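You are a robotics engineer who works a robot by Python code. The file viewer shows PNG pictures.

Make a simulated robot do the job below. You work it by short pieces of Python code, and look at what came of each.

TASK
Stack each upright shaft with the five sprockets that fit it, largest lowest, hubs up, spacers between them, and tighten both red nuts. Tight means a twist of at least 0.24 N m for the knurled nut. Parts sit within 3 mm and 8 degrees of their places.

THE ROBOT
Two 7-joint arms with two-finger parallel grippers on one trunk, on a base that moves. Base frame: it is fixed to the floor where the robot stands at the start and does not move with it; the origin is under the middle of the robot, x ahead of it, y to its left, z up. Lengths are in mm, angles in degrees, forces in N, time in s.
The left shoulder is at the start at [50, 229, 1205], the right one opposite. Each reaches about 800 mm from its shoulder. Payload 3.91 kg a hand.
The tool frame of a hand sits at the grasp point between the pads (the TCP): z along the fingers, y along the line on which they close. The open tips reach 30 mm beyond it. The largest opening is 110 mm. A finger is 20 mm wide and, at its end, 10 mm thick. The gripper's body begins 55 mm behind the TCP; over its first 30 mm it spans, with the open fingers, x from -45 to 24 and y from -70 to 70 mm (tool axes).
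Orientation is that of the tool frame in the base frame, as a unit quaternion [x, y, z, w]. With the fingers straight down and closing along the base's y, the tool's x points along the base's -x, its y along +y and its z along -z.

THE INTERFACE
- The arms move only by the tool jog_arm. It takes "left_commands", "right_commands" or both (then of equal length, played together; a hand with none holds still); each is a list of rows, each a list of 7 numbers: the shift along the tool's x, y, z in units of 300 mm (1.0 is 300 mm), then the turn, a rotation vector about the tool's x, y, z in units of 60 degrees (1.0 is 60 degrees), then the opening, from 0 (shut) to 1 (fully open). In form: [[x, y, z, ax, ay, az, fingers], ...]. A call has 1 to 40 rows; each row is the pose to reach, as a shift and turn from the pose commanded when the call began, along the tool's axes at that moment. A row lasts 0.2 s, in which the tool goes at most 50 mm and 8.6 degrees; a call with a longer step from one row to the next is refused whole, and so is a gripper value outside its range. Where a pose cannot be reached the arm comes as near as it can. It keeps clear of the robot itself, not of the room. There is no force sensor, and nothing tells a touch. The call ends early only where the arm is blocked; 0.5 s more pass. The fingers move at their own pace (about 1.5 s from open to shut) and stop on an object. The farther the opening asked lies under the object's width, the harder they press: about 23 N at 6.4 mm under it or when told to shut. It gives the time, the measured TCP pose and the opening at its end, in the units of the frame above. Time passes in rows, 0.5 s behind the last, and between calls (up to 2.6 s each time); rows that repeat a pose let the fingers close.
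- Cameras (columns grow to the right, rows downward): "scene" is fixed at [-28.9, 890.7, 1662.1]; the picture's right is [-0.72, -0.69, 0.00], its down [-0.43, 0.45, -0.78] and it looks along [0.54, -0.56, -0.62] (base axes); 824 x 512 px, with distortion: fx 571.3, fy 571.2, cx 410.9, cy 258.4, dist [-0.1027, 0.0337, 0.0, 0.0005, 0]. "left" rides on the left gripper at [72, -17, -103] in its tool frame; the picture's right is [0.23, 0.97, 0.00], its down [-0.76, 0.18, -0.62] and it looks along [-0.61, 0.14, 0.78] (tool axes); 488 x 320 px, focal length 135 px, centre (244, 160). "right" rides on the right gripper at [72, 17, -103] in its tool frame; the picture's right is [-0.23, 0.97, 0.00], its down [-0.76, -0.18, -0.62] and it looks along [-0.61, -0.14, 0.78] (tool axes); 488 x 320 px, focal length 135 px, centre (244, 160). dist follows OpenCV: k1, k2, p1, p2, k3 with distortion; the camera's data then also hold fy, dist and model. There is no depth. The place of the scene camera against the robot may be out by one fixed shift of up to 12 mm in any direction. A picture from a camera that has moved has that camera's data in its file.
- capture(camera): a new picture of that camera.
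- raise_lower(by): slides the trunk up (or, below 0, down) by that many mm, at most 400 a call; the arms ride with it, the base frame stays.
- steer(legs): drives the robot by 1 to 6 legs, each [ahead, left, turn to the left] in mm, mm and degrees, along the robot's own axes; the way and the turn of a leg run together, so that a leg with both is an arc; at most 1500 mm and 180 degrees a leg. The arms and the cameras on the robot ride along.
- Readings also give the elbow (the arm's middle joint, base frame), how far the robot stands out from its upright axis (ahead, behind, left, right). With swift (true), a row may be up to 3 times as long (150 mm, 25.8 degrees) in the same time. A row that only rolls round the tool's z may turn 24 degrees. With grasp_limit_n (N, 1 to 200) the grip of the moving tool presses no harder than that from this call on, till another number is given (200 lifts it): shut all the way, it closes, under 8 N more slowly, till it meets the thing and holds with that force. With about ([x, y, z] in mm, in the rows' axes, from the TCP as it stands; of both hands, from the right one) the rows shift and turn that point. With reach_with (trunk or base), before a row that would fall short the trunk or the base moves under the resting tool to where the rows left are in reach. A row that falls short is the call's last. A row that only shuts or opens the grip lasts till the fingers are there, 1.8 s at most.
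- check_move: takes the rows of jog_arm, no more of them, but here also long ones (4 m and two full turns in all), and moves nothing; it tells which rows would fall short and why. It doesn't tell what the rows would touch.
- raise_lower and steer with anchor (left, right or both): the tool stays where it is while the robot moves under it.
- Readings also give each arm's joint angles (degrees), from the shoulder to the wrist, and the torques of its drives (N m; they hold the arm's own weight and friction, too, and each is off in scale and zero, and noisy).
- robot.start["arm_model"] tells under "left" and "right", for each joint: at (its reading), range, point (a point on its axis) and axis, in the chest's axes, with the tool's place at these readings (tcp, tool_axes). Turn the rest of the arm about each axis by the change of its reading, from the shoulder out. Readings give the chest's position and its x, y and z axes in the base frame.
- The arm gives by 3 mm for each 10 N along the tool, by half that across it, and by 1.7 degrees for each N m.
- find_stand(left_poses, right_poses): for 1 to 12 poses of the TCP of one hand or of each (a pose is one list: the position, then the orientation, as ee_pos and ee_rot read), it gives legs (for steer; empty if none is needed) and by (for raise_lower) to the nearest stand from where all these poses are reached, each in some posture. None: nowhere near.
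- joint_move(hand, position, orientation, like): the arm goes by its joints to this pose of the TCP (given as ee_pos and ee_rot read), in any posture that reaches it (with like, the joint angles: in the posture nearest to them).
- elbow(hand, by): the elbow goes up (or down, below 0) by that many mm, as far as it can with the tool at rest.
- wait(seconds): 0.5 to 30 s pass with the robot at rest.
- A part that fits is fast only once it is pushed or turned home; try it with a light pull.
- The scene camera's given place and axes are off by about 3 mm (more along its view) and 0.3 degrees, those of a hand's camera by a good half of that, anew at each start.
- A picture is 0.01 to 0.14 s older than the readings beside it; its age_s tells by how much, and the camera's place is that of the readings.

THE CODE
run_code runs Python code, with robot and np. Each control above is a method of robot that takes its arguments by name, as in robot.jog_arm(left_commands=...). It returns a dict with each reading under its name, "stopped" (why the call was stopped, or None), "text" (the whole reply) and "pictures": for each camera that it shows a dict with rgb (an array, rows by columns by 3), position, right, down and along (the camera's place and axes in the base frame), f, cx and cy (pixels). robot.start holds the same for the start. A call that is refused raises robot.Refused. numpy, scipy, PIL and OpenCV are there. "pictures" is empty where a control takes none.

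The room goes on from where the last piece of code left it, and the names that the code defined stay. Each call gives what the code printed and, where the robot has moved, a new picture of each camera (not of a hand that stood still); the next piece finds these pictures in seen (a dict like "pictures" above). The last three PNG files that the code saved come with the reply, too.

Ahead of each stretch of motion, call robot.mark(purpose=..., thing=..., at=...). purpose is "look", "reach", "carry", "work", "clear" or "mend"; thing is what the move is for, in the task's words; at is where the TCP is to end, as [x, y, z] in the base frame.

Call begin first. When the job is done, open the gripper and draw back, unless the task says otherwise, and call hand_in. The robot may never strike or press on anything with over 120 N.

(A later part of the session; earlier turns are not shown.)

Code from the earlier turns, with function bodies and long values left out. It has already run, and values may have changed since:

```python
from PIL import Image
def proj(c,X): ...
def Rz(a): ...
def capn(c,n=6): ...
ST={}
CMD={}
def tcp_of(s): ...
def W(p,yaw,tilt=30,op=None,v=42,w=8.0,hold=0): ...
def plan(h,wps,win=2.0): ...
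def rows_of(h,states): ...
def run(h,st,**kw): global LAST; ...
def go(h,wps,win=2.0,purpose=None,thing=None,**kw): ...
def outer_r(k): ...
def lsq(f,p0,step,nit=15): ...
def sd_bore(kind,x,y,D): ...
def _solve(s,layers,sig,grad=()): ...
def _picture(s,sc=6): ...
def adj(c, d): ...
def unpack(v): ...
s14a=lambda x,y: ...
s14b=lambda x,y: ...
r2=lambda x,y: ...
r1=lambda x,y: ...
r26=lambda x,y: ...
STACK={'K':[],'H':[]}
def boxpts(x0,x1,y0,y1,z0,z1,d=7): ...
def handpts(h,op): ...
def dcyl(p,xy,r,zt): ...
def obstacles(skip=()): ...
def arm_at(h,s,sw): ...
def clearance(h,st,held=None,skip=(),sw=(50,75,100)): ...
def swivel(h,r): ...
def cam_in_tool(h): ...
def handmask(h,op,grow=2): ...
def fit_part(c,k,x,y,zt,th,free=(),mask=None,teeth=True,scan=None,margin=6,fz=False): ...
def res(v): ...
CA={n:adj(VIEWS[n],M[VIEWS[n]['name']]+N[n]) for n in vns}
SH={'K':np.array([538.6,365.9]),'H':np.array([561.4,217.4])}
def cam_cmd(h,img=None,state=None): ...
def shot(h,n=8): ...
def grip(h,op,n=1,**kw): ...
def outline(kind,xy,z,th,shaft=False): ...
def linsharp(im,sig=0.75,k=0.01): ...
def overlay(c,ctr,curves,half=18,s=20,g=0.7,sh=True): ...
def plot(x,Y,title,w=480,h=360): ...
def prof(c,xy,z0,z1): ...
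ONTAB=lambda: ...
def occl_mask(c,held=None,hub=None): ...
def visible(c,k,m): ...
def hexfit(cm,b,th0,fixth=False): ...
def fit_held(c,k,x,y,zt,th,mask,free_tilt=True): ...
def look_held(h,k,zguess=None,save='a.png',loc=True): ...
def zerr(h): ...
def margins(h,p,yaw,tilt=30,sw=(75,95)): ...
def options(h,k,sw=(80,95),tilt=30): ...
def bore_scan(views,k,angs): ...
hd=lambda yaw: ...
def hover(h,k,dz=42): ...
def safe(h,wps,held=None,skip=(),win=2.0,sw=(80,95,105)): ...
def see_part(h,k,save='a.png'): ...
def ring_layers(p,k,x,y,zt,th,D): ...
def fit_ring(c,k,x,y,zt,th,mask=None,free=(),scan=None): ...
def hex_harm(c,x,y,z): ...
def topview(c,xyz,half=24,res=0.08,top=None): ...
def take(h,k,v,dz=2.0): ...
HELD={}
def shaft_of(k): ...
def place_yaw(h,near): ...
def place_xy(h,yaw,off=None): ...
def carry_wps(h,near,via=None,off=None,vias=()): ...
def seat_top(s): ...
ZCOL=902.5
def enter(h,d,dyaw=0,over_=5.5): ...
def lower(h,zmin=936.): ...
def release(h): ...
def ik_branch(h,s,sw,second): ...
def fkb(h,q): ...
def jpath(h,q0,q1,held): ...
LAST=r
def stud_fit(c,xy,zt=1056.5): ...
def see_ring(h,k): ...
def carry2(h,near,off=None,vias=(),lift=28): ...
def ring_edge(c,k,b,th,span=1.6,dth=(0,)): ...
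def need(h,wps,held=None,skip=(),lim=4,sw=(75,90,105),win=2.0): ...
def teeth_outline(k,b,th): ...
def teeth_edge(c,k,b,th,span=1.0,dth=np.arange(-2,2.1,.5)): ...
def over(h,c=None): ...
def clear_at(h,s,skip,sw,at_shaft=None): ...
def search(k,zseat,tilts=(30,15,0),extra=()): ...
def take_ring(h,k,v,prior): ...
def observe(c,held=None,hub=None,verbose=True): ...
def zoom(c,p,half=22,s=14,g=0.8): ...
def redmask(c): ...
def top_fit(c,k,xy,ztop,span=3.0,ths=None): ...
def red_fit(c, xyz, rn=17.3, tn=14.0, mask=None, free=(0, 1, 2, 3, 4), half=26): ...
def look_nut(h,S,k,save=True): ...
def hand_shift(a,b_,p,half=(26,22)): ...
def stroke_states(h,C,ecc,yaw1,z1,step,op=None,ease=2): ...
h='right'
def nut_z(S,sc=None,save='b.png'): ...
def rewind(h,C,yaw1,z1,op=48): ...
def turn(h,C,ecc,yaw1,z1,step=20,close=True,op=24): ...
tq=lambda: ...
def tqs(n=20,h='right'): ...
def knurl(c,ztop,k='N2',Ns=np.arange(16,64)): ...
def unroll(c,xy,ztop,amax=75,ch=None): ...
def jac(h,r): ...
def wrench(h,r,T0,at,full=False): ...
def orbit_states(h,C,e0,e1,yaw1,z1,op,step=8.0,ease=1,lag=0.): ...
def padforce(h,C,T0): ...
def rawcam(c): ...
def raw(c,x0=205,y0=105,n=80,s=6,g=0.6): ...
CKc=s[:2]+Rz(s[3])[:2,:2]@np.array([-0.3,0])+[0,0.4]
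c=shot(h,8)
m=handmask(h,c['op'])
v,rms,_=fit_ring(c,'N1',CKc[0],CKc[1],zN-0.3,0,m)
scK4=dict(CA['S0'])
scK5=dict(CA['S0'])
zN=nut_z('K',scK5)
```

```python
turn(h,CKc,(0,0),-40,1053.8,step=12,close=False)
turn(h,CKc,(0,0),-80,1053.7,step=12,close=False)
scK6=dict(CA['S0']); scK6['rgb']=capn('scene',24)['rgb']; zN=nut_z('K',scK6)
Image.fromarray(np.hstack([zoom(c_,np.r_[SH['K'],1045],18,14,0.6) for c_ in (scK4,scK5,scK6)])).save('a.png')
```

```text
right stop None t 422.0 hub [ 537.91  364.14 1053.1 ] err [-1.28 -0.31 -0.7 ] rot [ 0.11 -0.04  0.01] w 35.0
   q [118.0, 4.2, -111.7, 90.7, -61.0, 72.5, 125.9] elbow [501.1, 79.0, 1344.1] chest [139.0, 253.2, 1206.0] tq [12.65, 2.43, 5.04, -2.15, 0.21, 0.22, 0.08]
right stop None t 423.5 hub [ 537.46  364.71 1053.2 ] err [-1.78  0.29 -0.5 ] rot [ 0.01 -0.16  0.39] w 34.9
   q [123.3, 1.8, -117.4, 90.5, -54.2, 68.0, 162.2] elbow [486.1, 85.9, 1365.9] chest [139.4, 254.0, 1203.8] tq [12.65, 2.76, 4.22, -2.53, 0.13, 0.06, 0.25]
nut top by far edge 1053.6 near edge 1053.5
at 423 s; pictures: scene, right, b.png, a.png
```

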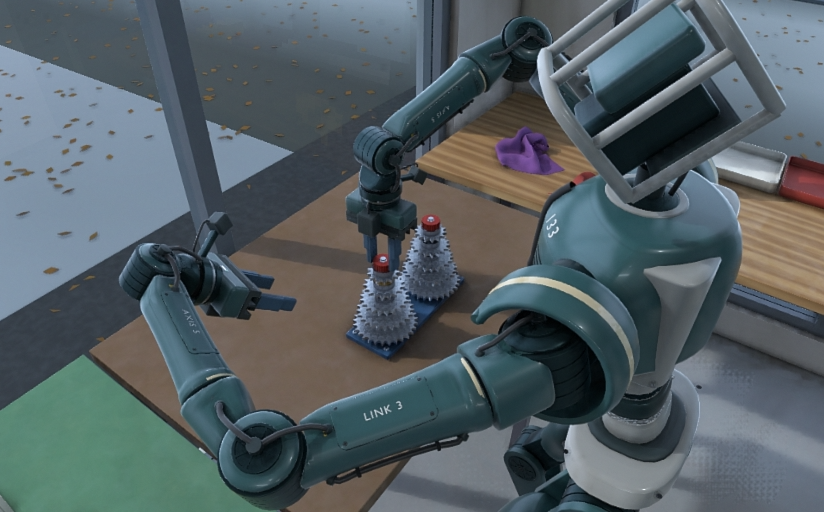

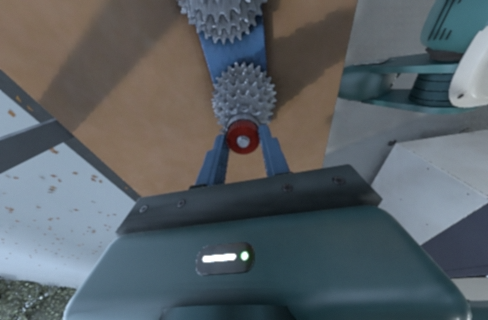

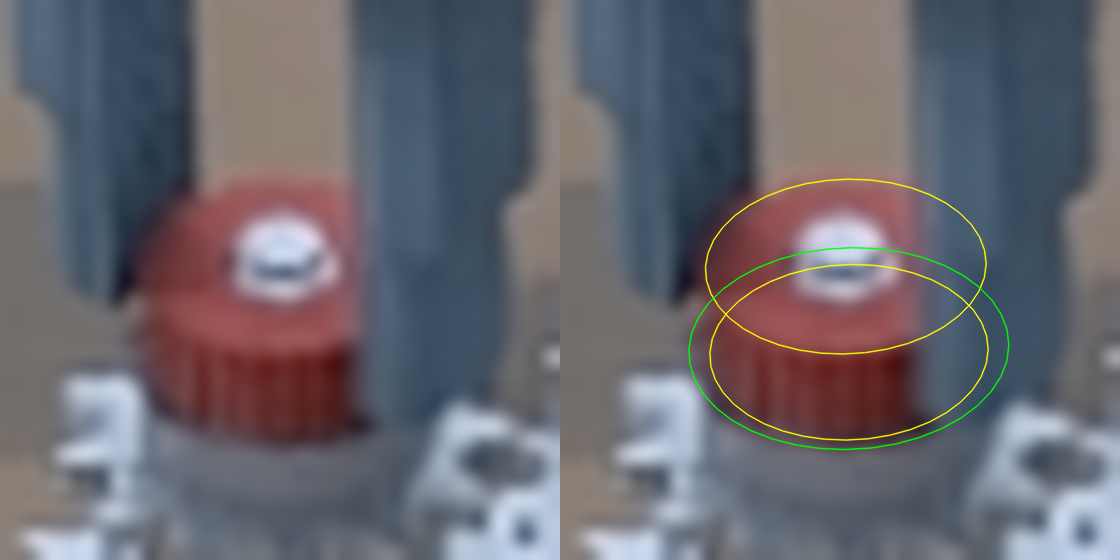

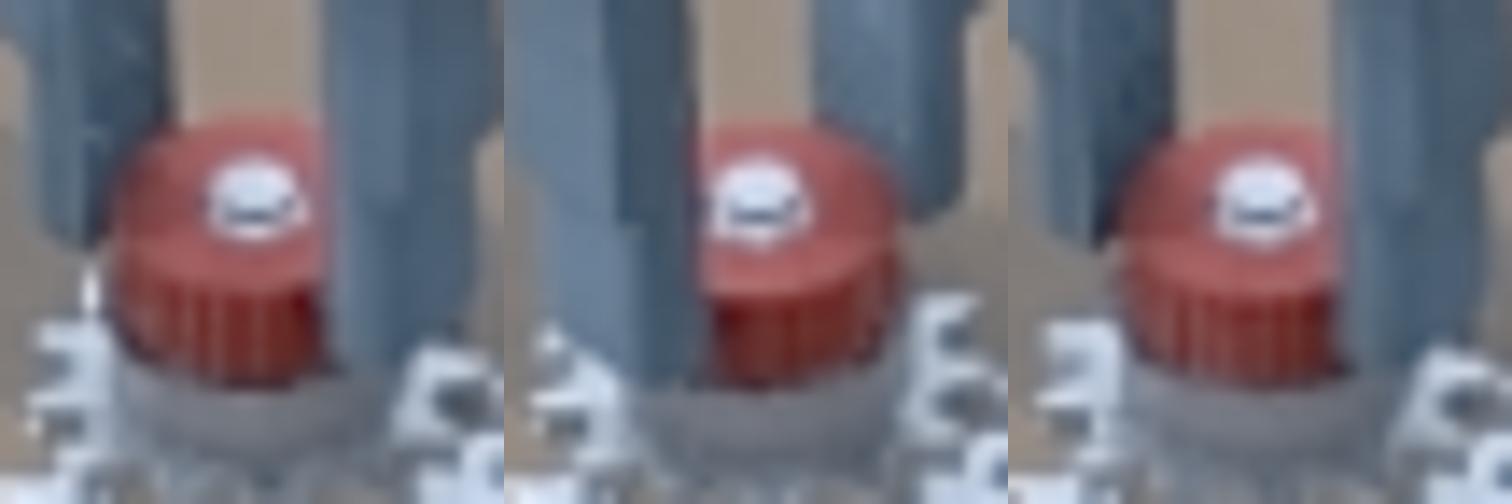

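```python
s=ST[h].copy(); T1=np.array(LAST['right_joint torques'])
go(h,[W(s[:3]+[0,0,3.5],s[3],0,v=2)],win=1.0,purpose='work',thing='red nut'); print('pull',wrench(h,LAST,T1,np.r_[CKc,1050])[0],zerr(h))
s=ST[h].copy(); s[2]=1055.; s[5]=52
robot.mark(purpose='reach',thing='red nut',at=[float(x) for x in np.r_[CKc-35*hd(68)[:2],1074.5].round(1)])
S0_=ST[h].copy(); ST[h]=s.copy(); st=np.vstack([s,orbit_states(h,CKc,(0,0),(-1,35),-22,1053.5,110,step=6,lag=0.2)]); ST[h]=S0_
t=robot.check_move(right_commands=rows_of(h,st))['text']; print(t,clearance(h,st,None,('N1','N2','K5'),(110,125))); assert 'every row' in t
run(h,st[:1]); run(h,st[1:]); TF=np.array(LAST['right_joint torques'])
c=shot(h,10); v,rms,_=fit_ring(c,'N1',CKc[0],CKc[1],1053.5,0,handmask(h,48)); print('nut rel',(Rz(-ST[h][3])[:2,:2]@(v[:2]-ST[h][:2])).round(2),v,rms)
scK7=dict(CA['S0']); scK7['rgb']=capn('scene',24)['rgb']
Image.fromarray(np.hstack([zoom(c,np.r_[CKc,1048],36,9,0.7),zoom(scK7,np.r_[SH['K'],1050],27,12,0.6)])).save('a.png')
```

```text
right stop None t 424.1 hub [ 537.46  364.65 1053.2 ] err [-1.78  0.29 -4.  ] rot [-0.15 -0.18  0.23] w 34.8
   q [123.4, 1.8, -117.4, 90.6, -54.1, 68.0, 162.4] elbow [483.8, 87.7, 1366.6] chest [139.9, 254.1, 1203.8] tq [15.19, 4.07, 6.12, -3.67, 0.13, 0.4, 0.08]
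pull [-0.56 -1.44  8.53  0.17] -4.000000000000227
every row is in reach {('fing', 'shaftK'): (8, 11), ('fing', 'studK'): (13, 0), ('fing', 'Y3'): (21, 11)}
right stop None t 424.9 hub [ 538.36  364.41 1055.2 ] err [-0.88 -0.01  0.2 ] rot [ 0.01 -0.16 -0.18] w 52.0
   q [123.5, 1.8, -117.4, 90.4, -54.0, 68.1, 162.8] elbow [483.8, 87.7, 1366.6] chest [139.5, 253.9, 1204.0] tq [11.91, 2.16, 4.53, -2.42, 0.05, 0.13, 0.02]
right stop None t 427.4 hub [ 526.36  333.07 1053.3 ] err [-0.7   1.42 -0.2 ] rot [ 0.2  -0.16 -0.01] w 110.0
   q [118.4, 10.5, -110.3, 99.0, -63.6, 72.8, 110.9] elbow [505.0, 42.7, 1341.4] chest [139.5, 253.8, 1203.9] tq [12.04, 1.55, 5.3, -1.73, -0.01, 0.12, 0.01]
nut rel [ 0.93 33.83] [ 540.53  362.6     0.   1053.5 ] 5.786984626268064
at 427 s; pictures: scene, right, a.png
```

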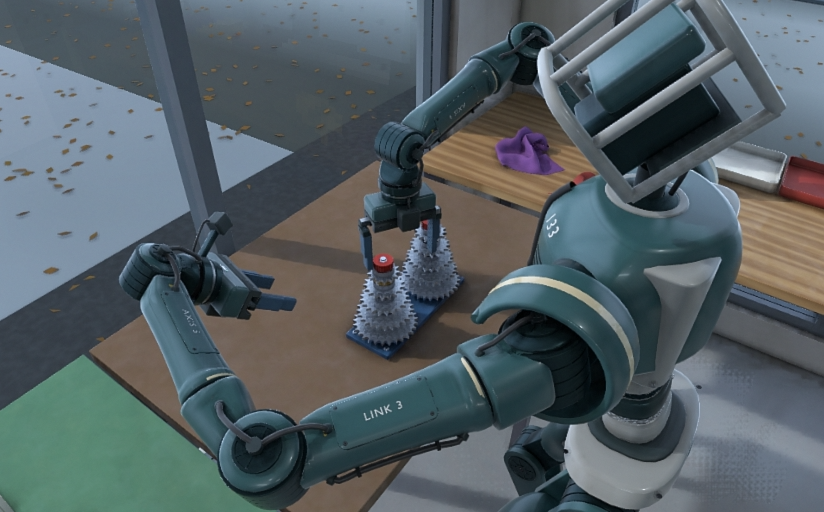

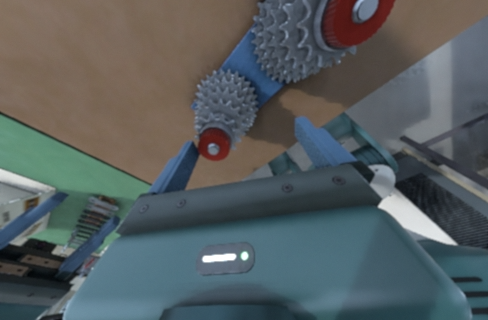

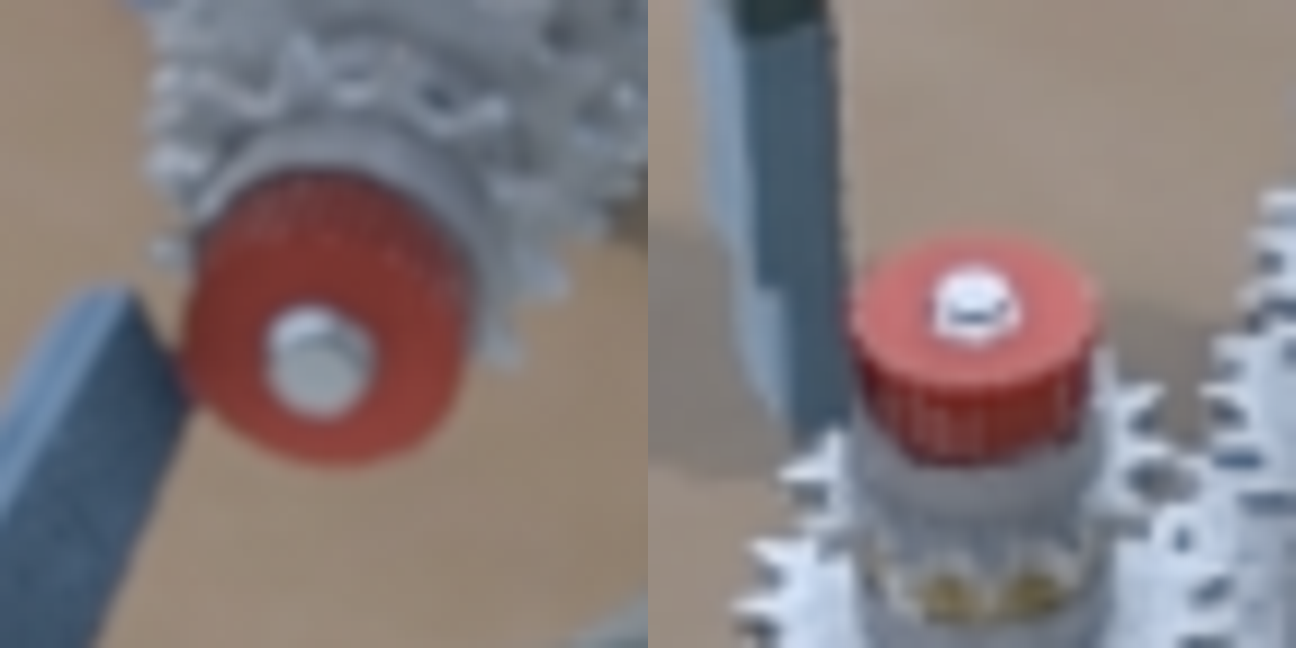

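```python
CK2=np.array([539.7,362.9]); Cr=np.array([538.3,364.5])
def padrows(seq): return np.array([np.r_[CK2-Rz(y)[:2,:2]@np.array(e),z,y,0,110] for y,e,z in seq])
st=padrows([(-22,(0,36),1053.4),(-23,(-0.5,39),1053.2),(-26,(-1.3,42.5),1053),(-31,(-2.2,45.5),1052.6),(-37,(-3.1,48.5),1052),(-43,(-4,51.3),1051.2),(-49,(-5,53.8),1050.3),(-53,(-5.5,55),1049.8)])
t=robot.check_move(right_commands=rows_of(h,st))['text']; assert 'every row' in t
robot.mark(purpose='work',thing='red nut',at=[float(x) for x in tcp_of(st[-1])[0].round(1)])
run(h,st); f,tw=padforce(h,Cr,TF)
scK8=dict(CA['S0']); scK8['rgb']=capn('scene',16)['rgb']; c=shot(h,10)
Image.fromarray(np.hstack([zoom(c_,np.r_[SH['K'],1045],20,16,0.6) for c_ in (scK7,scK8)])).save('a.png')
v,rms,_=fit_ring(c,'N1',*(ST[h][:2]+Rz(ST[h][3])[:2,:2]@[0,38]),ST[h][2]+0.5,0,handmask(h,48)); print('nut in tool frame',(Rz(-ST[h][3])[:2,:2]@(v[:2]-ST[h][:2])).round(2))
Image.fromarray(zoom(c,np.r_[v[:2],ST[h][2]-5],36,10,0.7)).save('b.png')
```

```text
right stop None t 429.4 hub [ 507.31  341.97 1051.72] err [ 7.71 15.69  1.9 ] rot [ 2.36 -1.43  1.66] w 110.1
   q [123.2, 9.4, -113.1, 104.2, -61.9, 65.7, 143.5] elbow [494.0, 46.4, 1366.7] chest [141.5, 256.6, 1203.0] tq [8.27, 2.98, -1.77, 8.76, 4.3, 7.08, 0.83]
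on the nut: fwd,left,up [ 15.2 -35.2  -0.4] twist -0.222 fwd*r 0.266 ratio 0.43 [-0.4 -0.9  0.8  0.8 -0.8  0.3  0.2]
nut in tool frame [ 3.95 36.57]
at 429 s; pictures: scene, right, left, a.png, b.png
```

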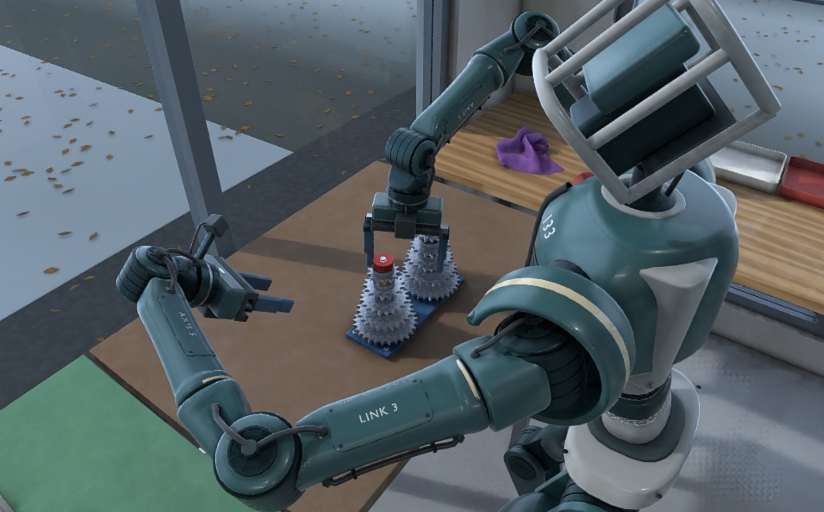

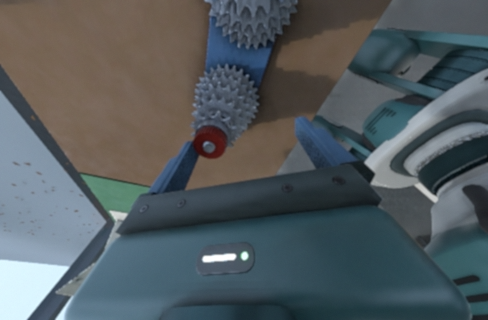

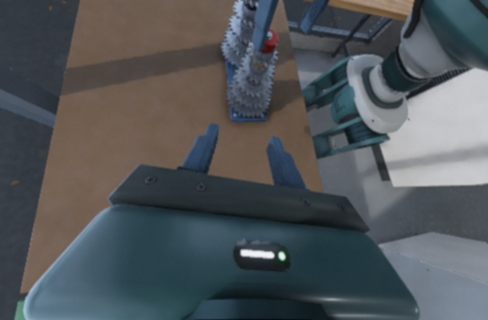

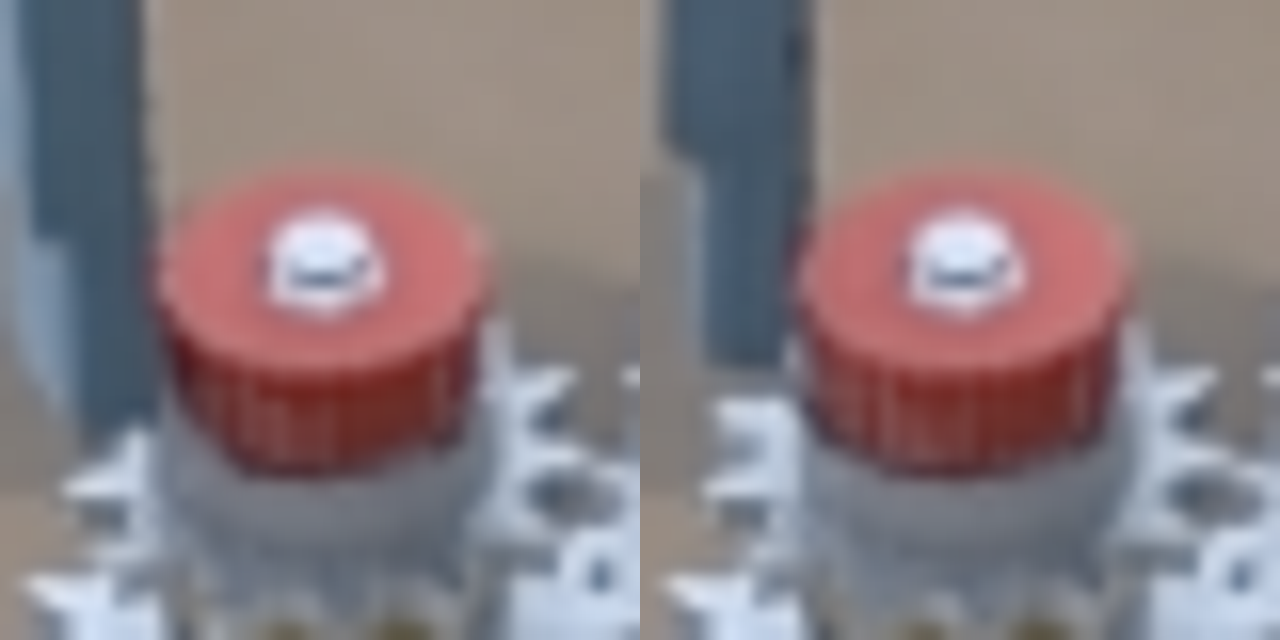

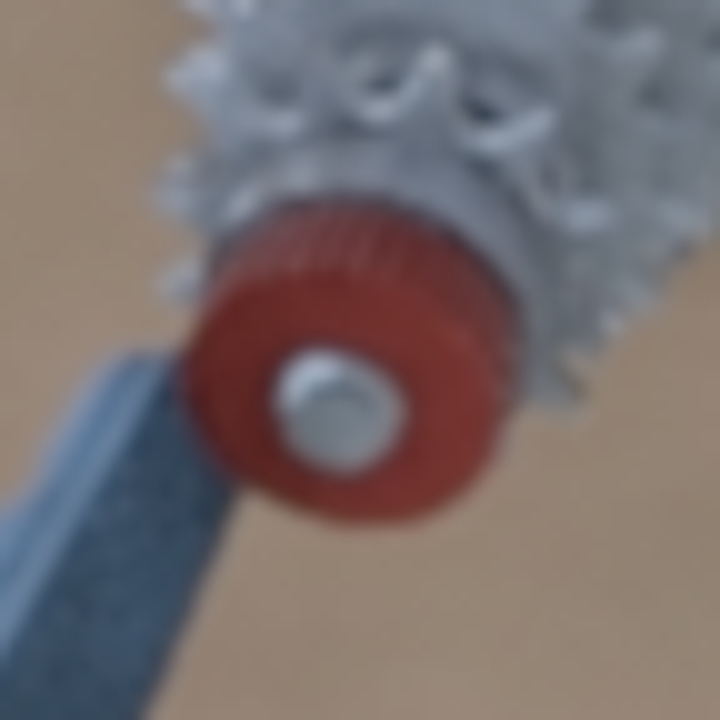

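```python
st=padrows([(-56,(-6.3,56.8),1049.3),(-61,(-7.5,59),1048.7),(-66,(-8.5,60.7),1048.2),(-71,(-9.2,61.3),1048),(-76,(-9.5,61.4),1048),(-81,(-9.5,61.4),1048),(-84,(-9.5,61.4),1048)])
t=robot.check_move(right_commands=rows_of(h,st))['text']; assert 'every row' in t
robot.mark(purpose='work',thing='red nut',at=[float(x) for x in tcp_of(st[-1])[0].round(1)])
run(h,st); f,tw=padforce(h,Cr,TF)
scK9=dict(CA['S0']); scK9['rgb']=capn('scene',16)['rgb']; c=shot(h,10)
Image.fromarray(np.hstack([zoom(c_,np.r_[SH['K'],1045],20,16,0.6) for c_ in (scK8,scK9)])).save('a.png')
v,rms,_=fit_ring(c,'N1',*(ST[h][:2]+Rz(ST[h][3])[:2,:2]@[0,38]),ST[h][2]+0.5,0,handmask(h,48)); print('nut in tool frame',(Rz(-ST[h][3])[:2,:2]@(v[:2]-ST[h][:2])).round(2))
Image.fromarray(zoom(c,np.r_[v[:2],ST[h][2]-5],36,10,0.7)).save('b.png')
print('stack moved',hand_shift(scK7,scK9,np.r_[SH['K'],950],half=(14,24)))
```

```text
right stop None t 431.3 hub [ 501.53  358.25 1052.25] err [20.77 10.37  4.2 ] rot [ 2.27 -3.13  1.63] w 110.3
   q [132.9, 1.0, -121.3, 103.3, -51.5, 56.4, 171.3] elbow [455.6, 86.4, 1408.2] chest [143.5, 254.8, 1204.8] tq [3.37, -4.31, 5.48, 16.48, 7.99, 5.32, 1.02]
on the nut: fwd,left,up [ 18.8 -42.5  -6. ] twist -0.421 fwd*r 0.329 ratio 0.44 [-0.7 -3.2  2.1  0.9 -2.1  0.8  0.7]
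nut in tool frame [ 2.51 36.79]
stack moved (np.float64(-0.15254554874816229), np.float64(0.02022834278082487))
at 431 s; pictures: scene, right, a.png, b.png
```

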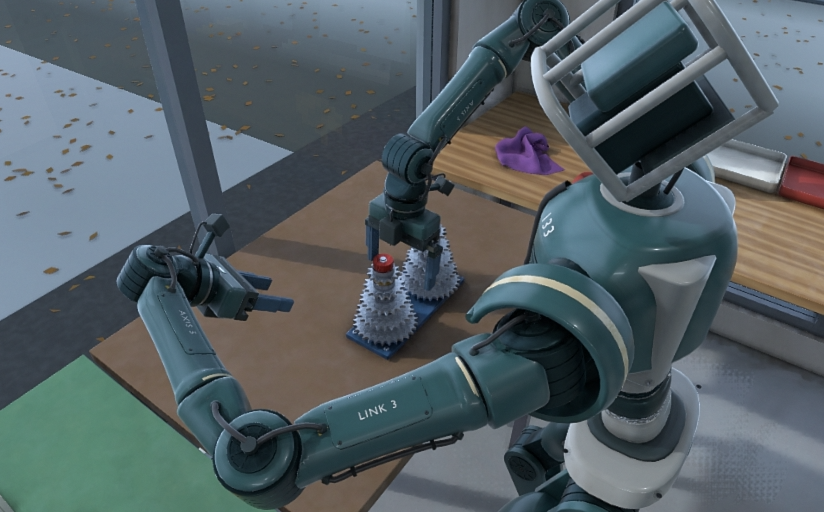

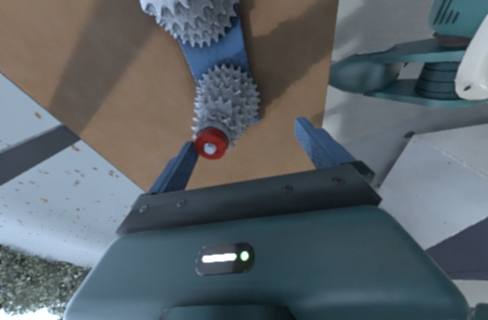

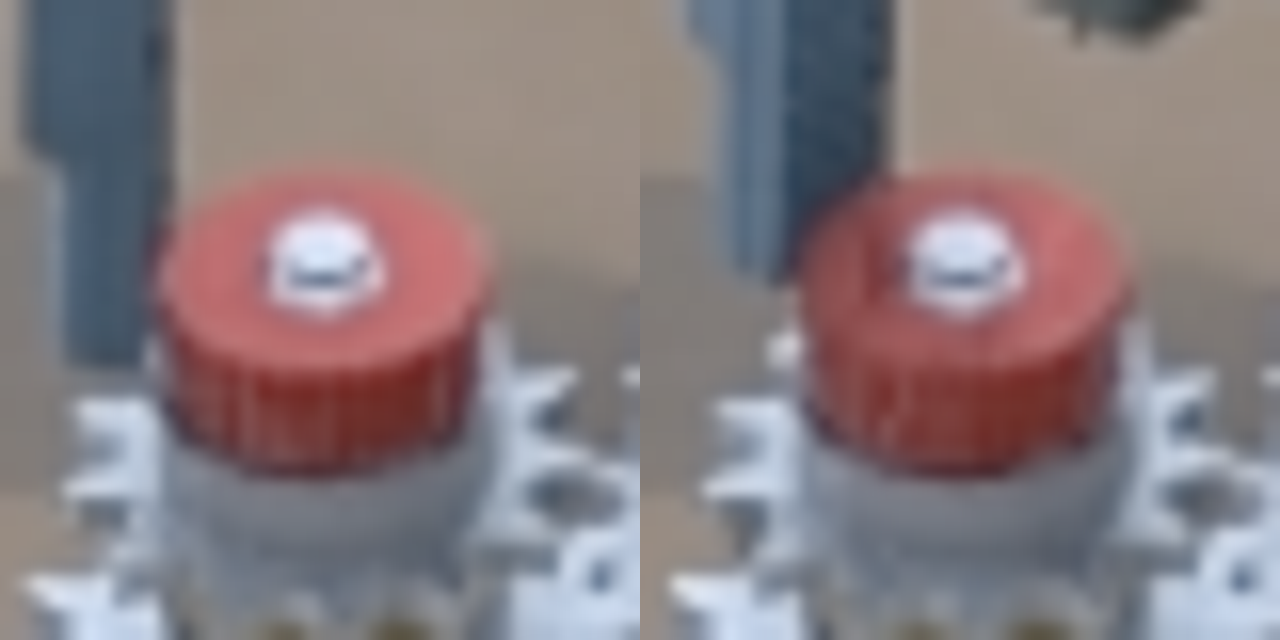

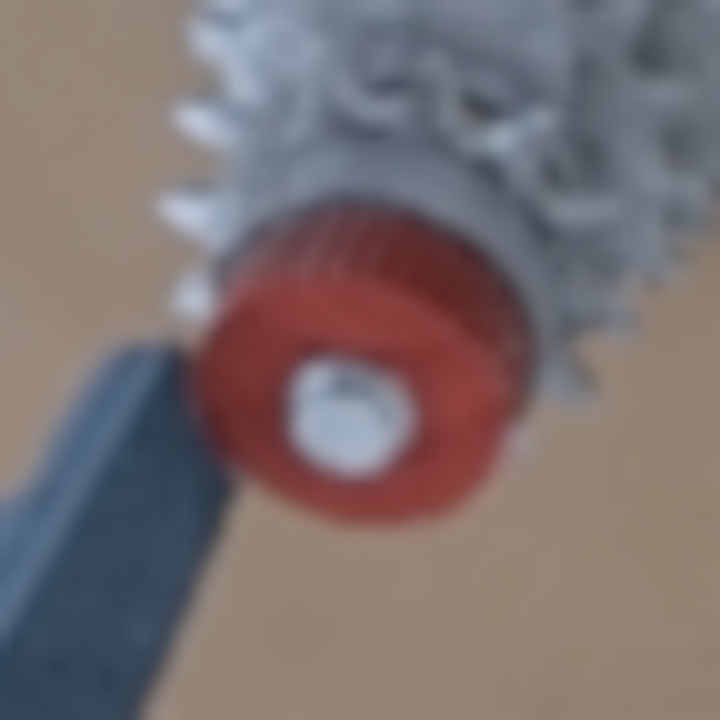

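```python
y=ST[h][3]
st=padrows([(y,(-7.8,56),1049.5),(y,(-5,47.5),1052),(y,(-2,39),1054),(y,(-1,34),1057)])
S0_,C0_=ST[h].copy(),CMD[h]; ST[h]=st[-1].copy(); CMD[h]=tcp_of(ST[h]); s=ST[h]
wp=[W(s[:3]+[0,0,32],y+3,0,v=16),W([510,290,1125],-74,0),W([560,30,1130],-60,0)]
st2=plan(h,wp); print(clearance(h,st2,None,('N1','N2'),(105,125))); ST[h],CMD[h]=S0_,C0_
full=np.vstack([st,st2]); t=robot.check_move(right_commands=rows_of(h,full))['text']; print(len(full),t); assert 'every row' in t
robot.mark(purpose='clear',thing='red nut',at=[float(x) for x in tcp_of(full[-1])[0].round(1)])
run(h,full); HELD.pop(h,None)
fin=dict(CA['S0']); fin['rgb']=capn('scene',32)['rgb']
cur=[]
for S in 'KH':
    z=ZCOL
    for k in STACK[S]:
        if k[0] in 'KH': cur.append((outline(outer_r(k),SH[S],z+6,0),(0,255,0)))
        z+=18 if k[0] in 'KH' else 12
    cur.append((outline(17.4,SH[S],z+13.3,0),(255,255,0)))
Image.fromarray(overlay(fin,np.r_[550,290,965],cur,half=78,s=5,sh=False,g=0.75)).save('a.png')
Image.fromarray(np.hstack([zoom(fin,np.r_[SH[S],1035],22,14,0.7) for S in 'KH'])).save('b.png')
nut_z('K',fin,'x.png'); nut_z('H',fin,'x.png')
import os; os.remove('x.png')
cr=shot(h,16); cl=shot('left',16)
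uv=proj(cr,np.r_[555,260,960])[0]; print(uv)
Image.fromarray((255*(np.clip(cr['rgb'],0,255)/255)**0.75).astype(np.uint8)).resize((1464,960),Image.BICUBIC).save('c.png')
```

```text
{('fing', 'shaftK'): (14, 0), ('fing', 'studK'): (16, 1), ('fing', 'K5'): (8, 0)}
17 every row is in reach
right stop None t 435.3 hub [ 559.34   30.57 1130.1 ] err [-0.7  0.5  0.1] rot [ 0.2  -0.11  0.25] w 110.0
   q [140.0, 62.5, -122.9, 115.6, -65.4, 92.5, 116.5] elbow [379.2, -210.8, 1320.9] chest [139.2, 253.8, 1205.7] tq [7.91, -6.21, 5.49, -1.42, 0.1, 0.13, -0.03]
nut top by far edge 1054.0 near edge 1053.6
nut top by far edge 1054.4 near edge 1053.6
[223.9 175.3]
at 435 s; pictures: scene, right, left, a.png, b.png, c.png
```

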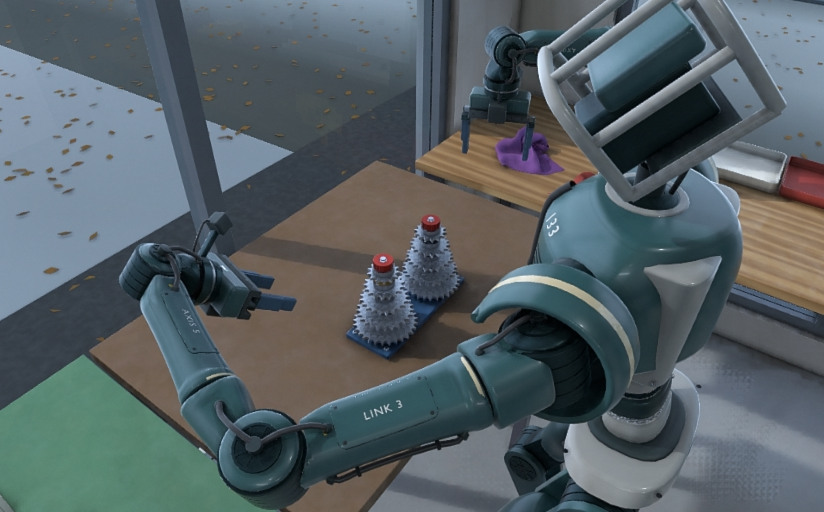

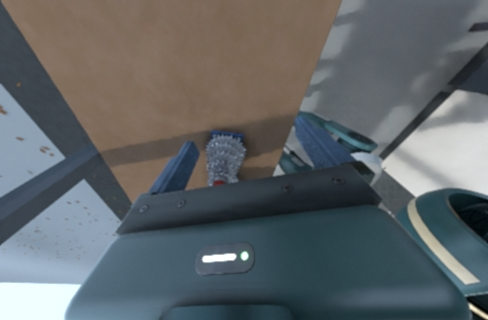

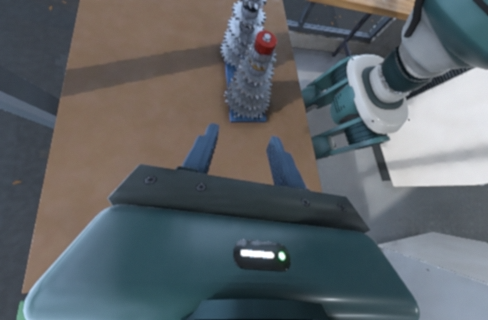

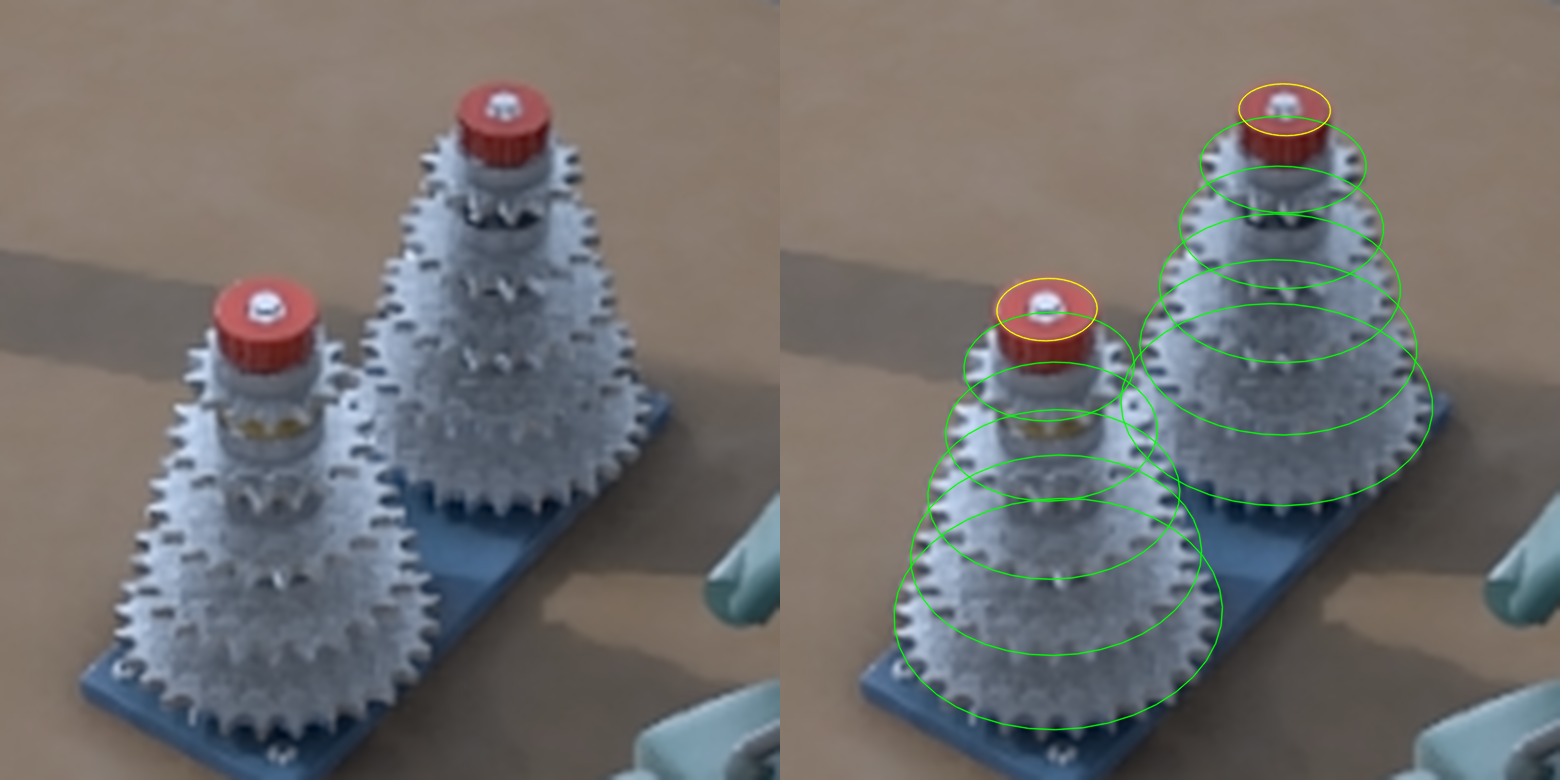

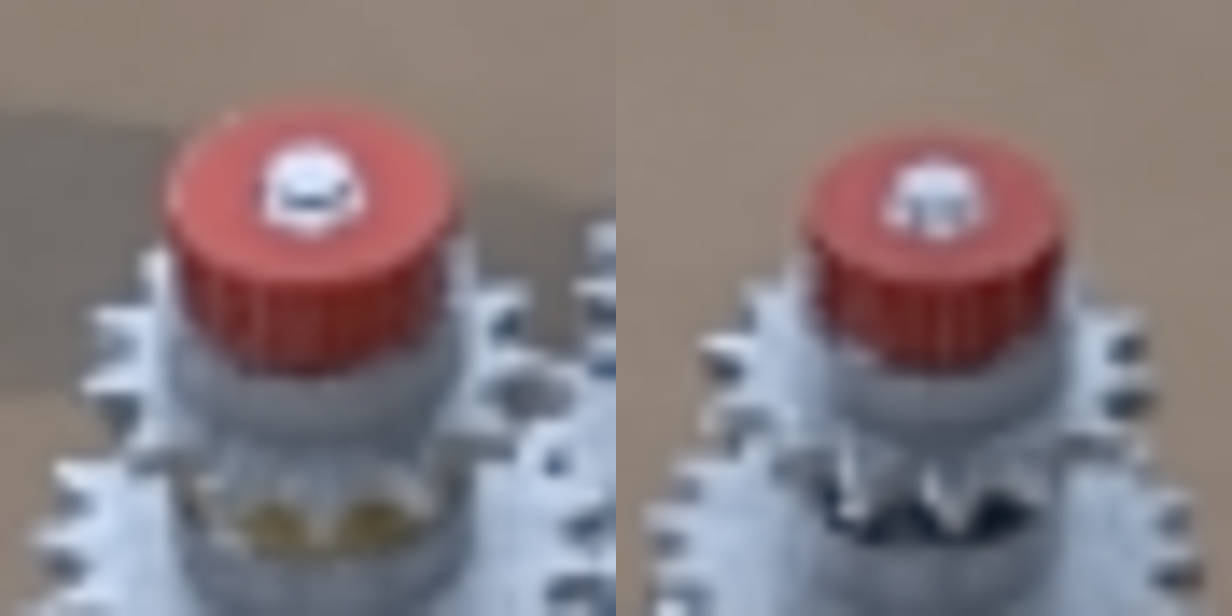

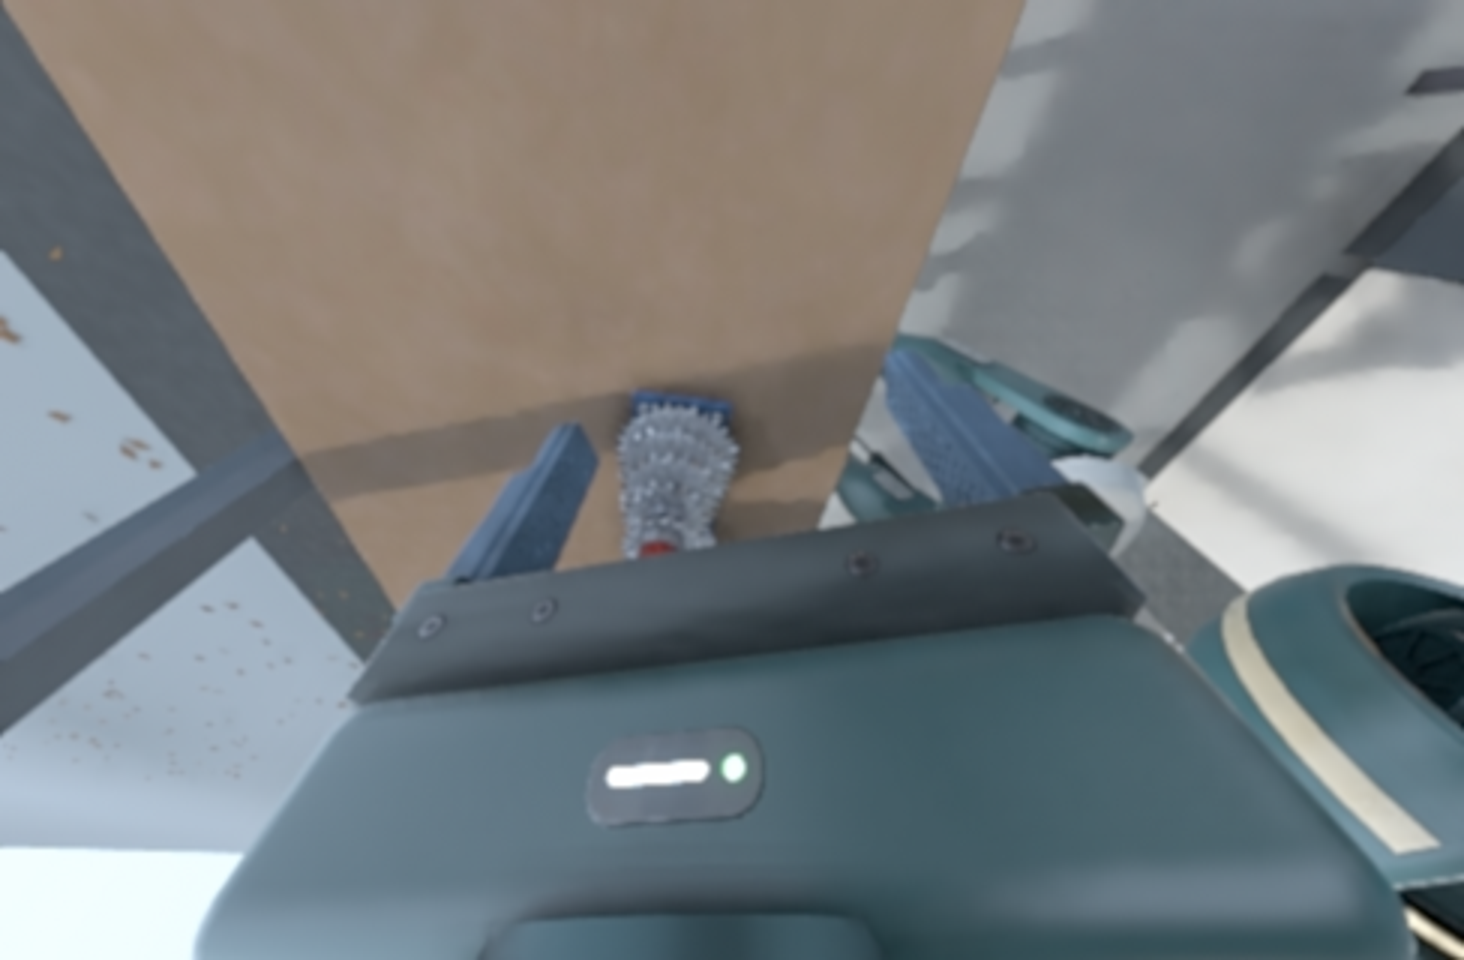

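Request:
hand_in()

```text
Handed in.
```

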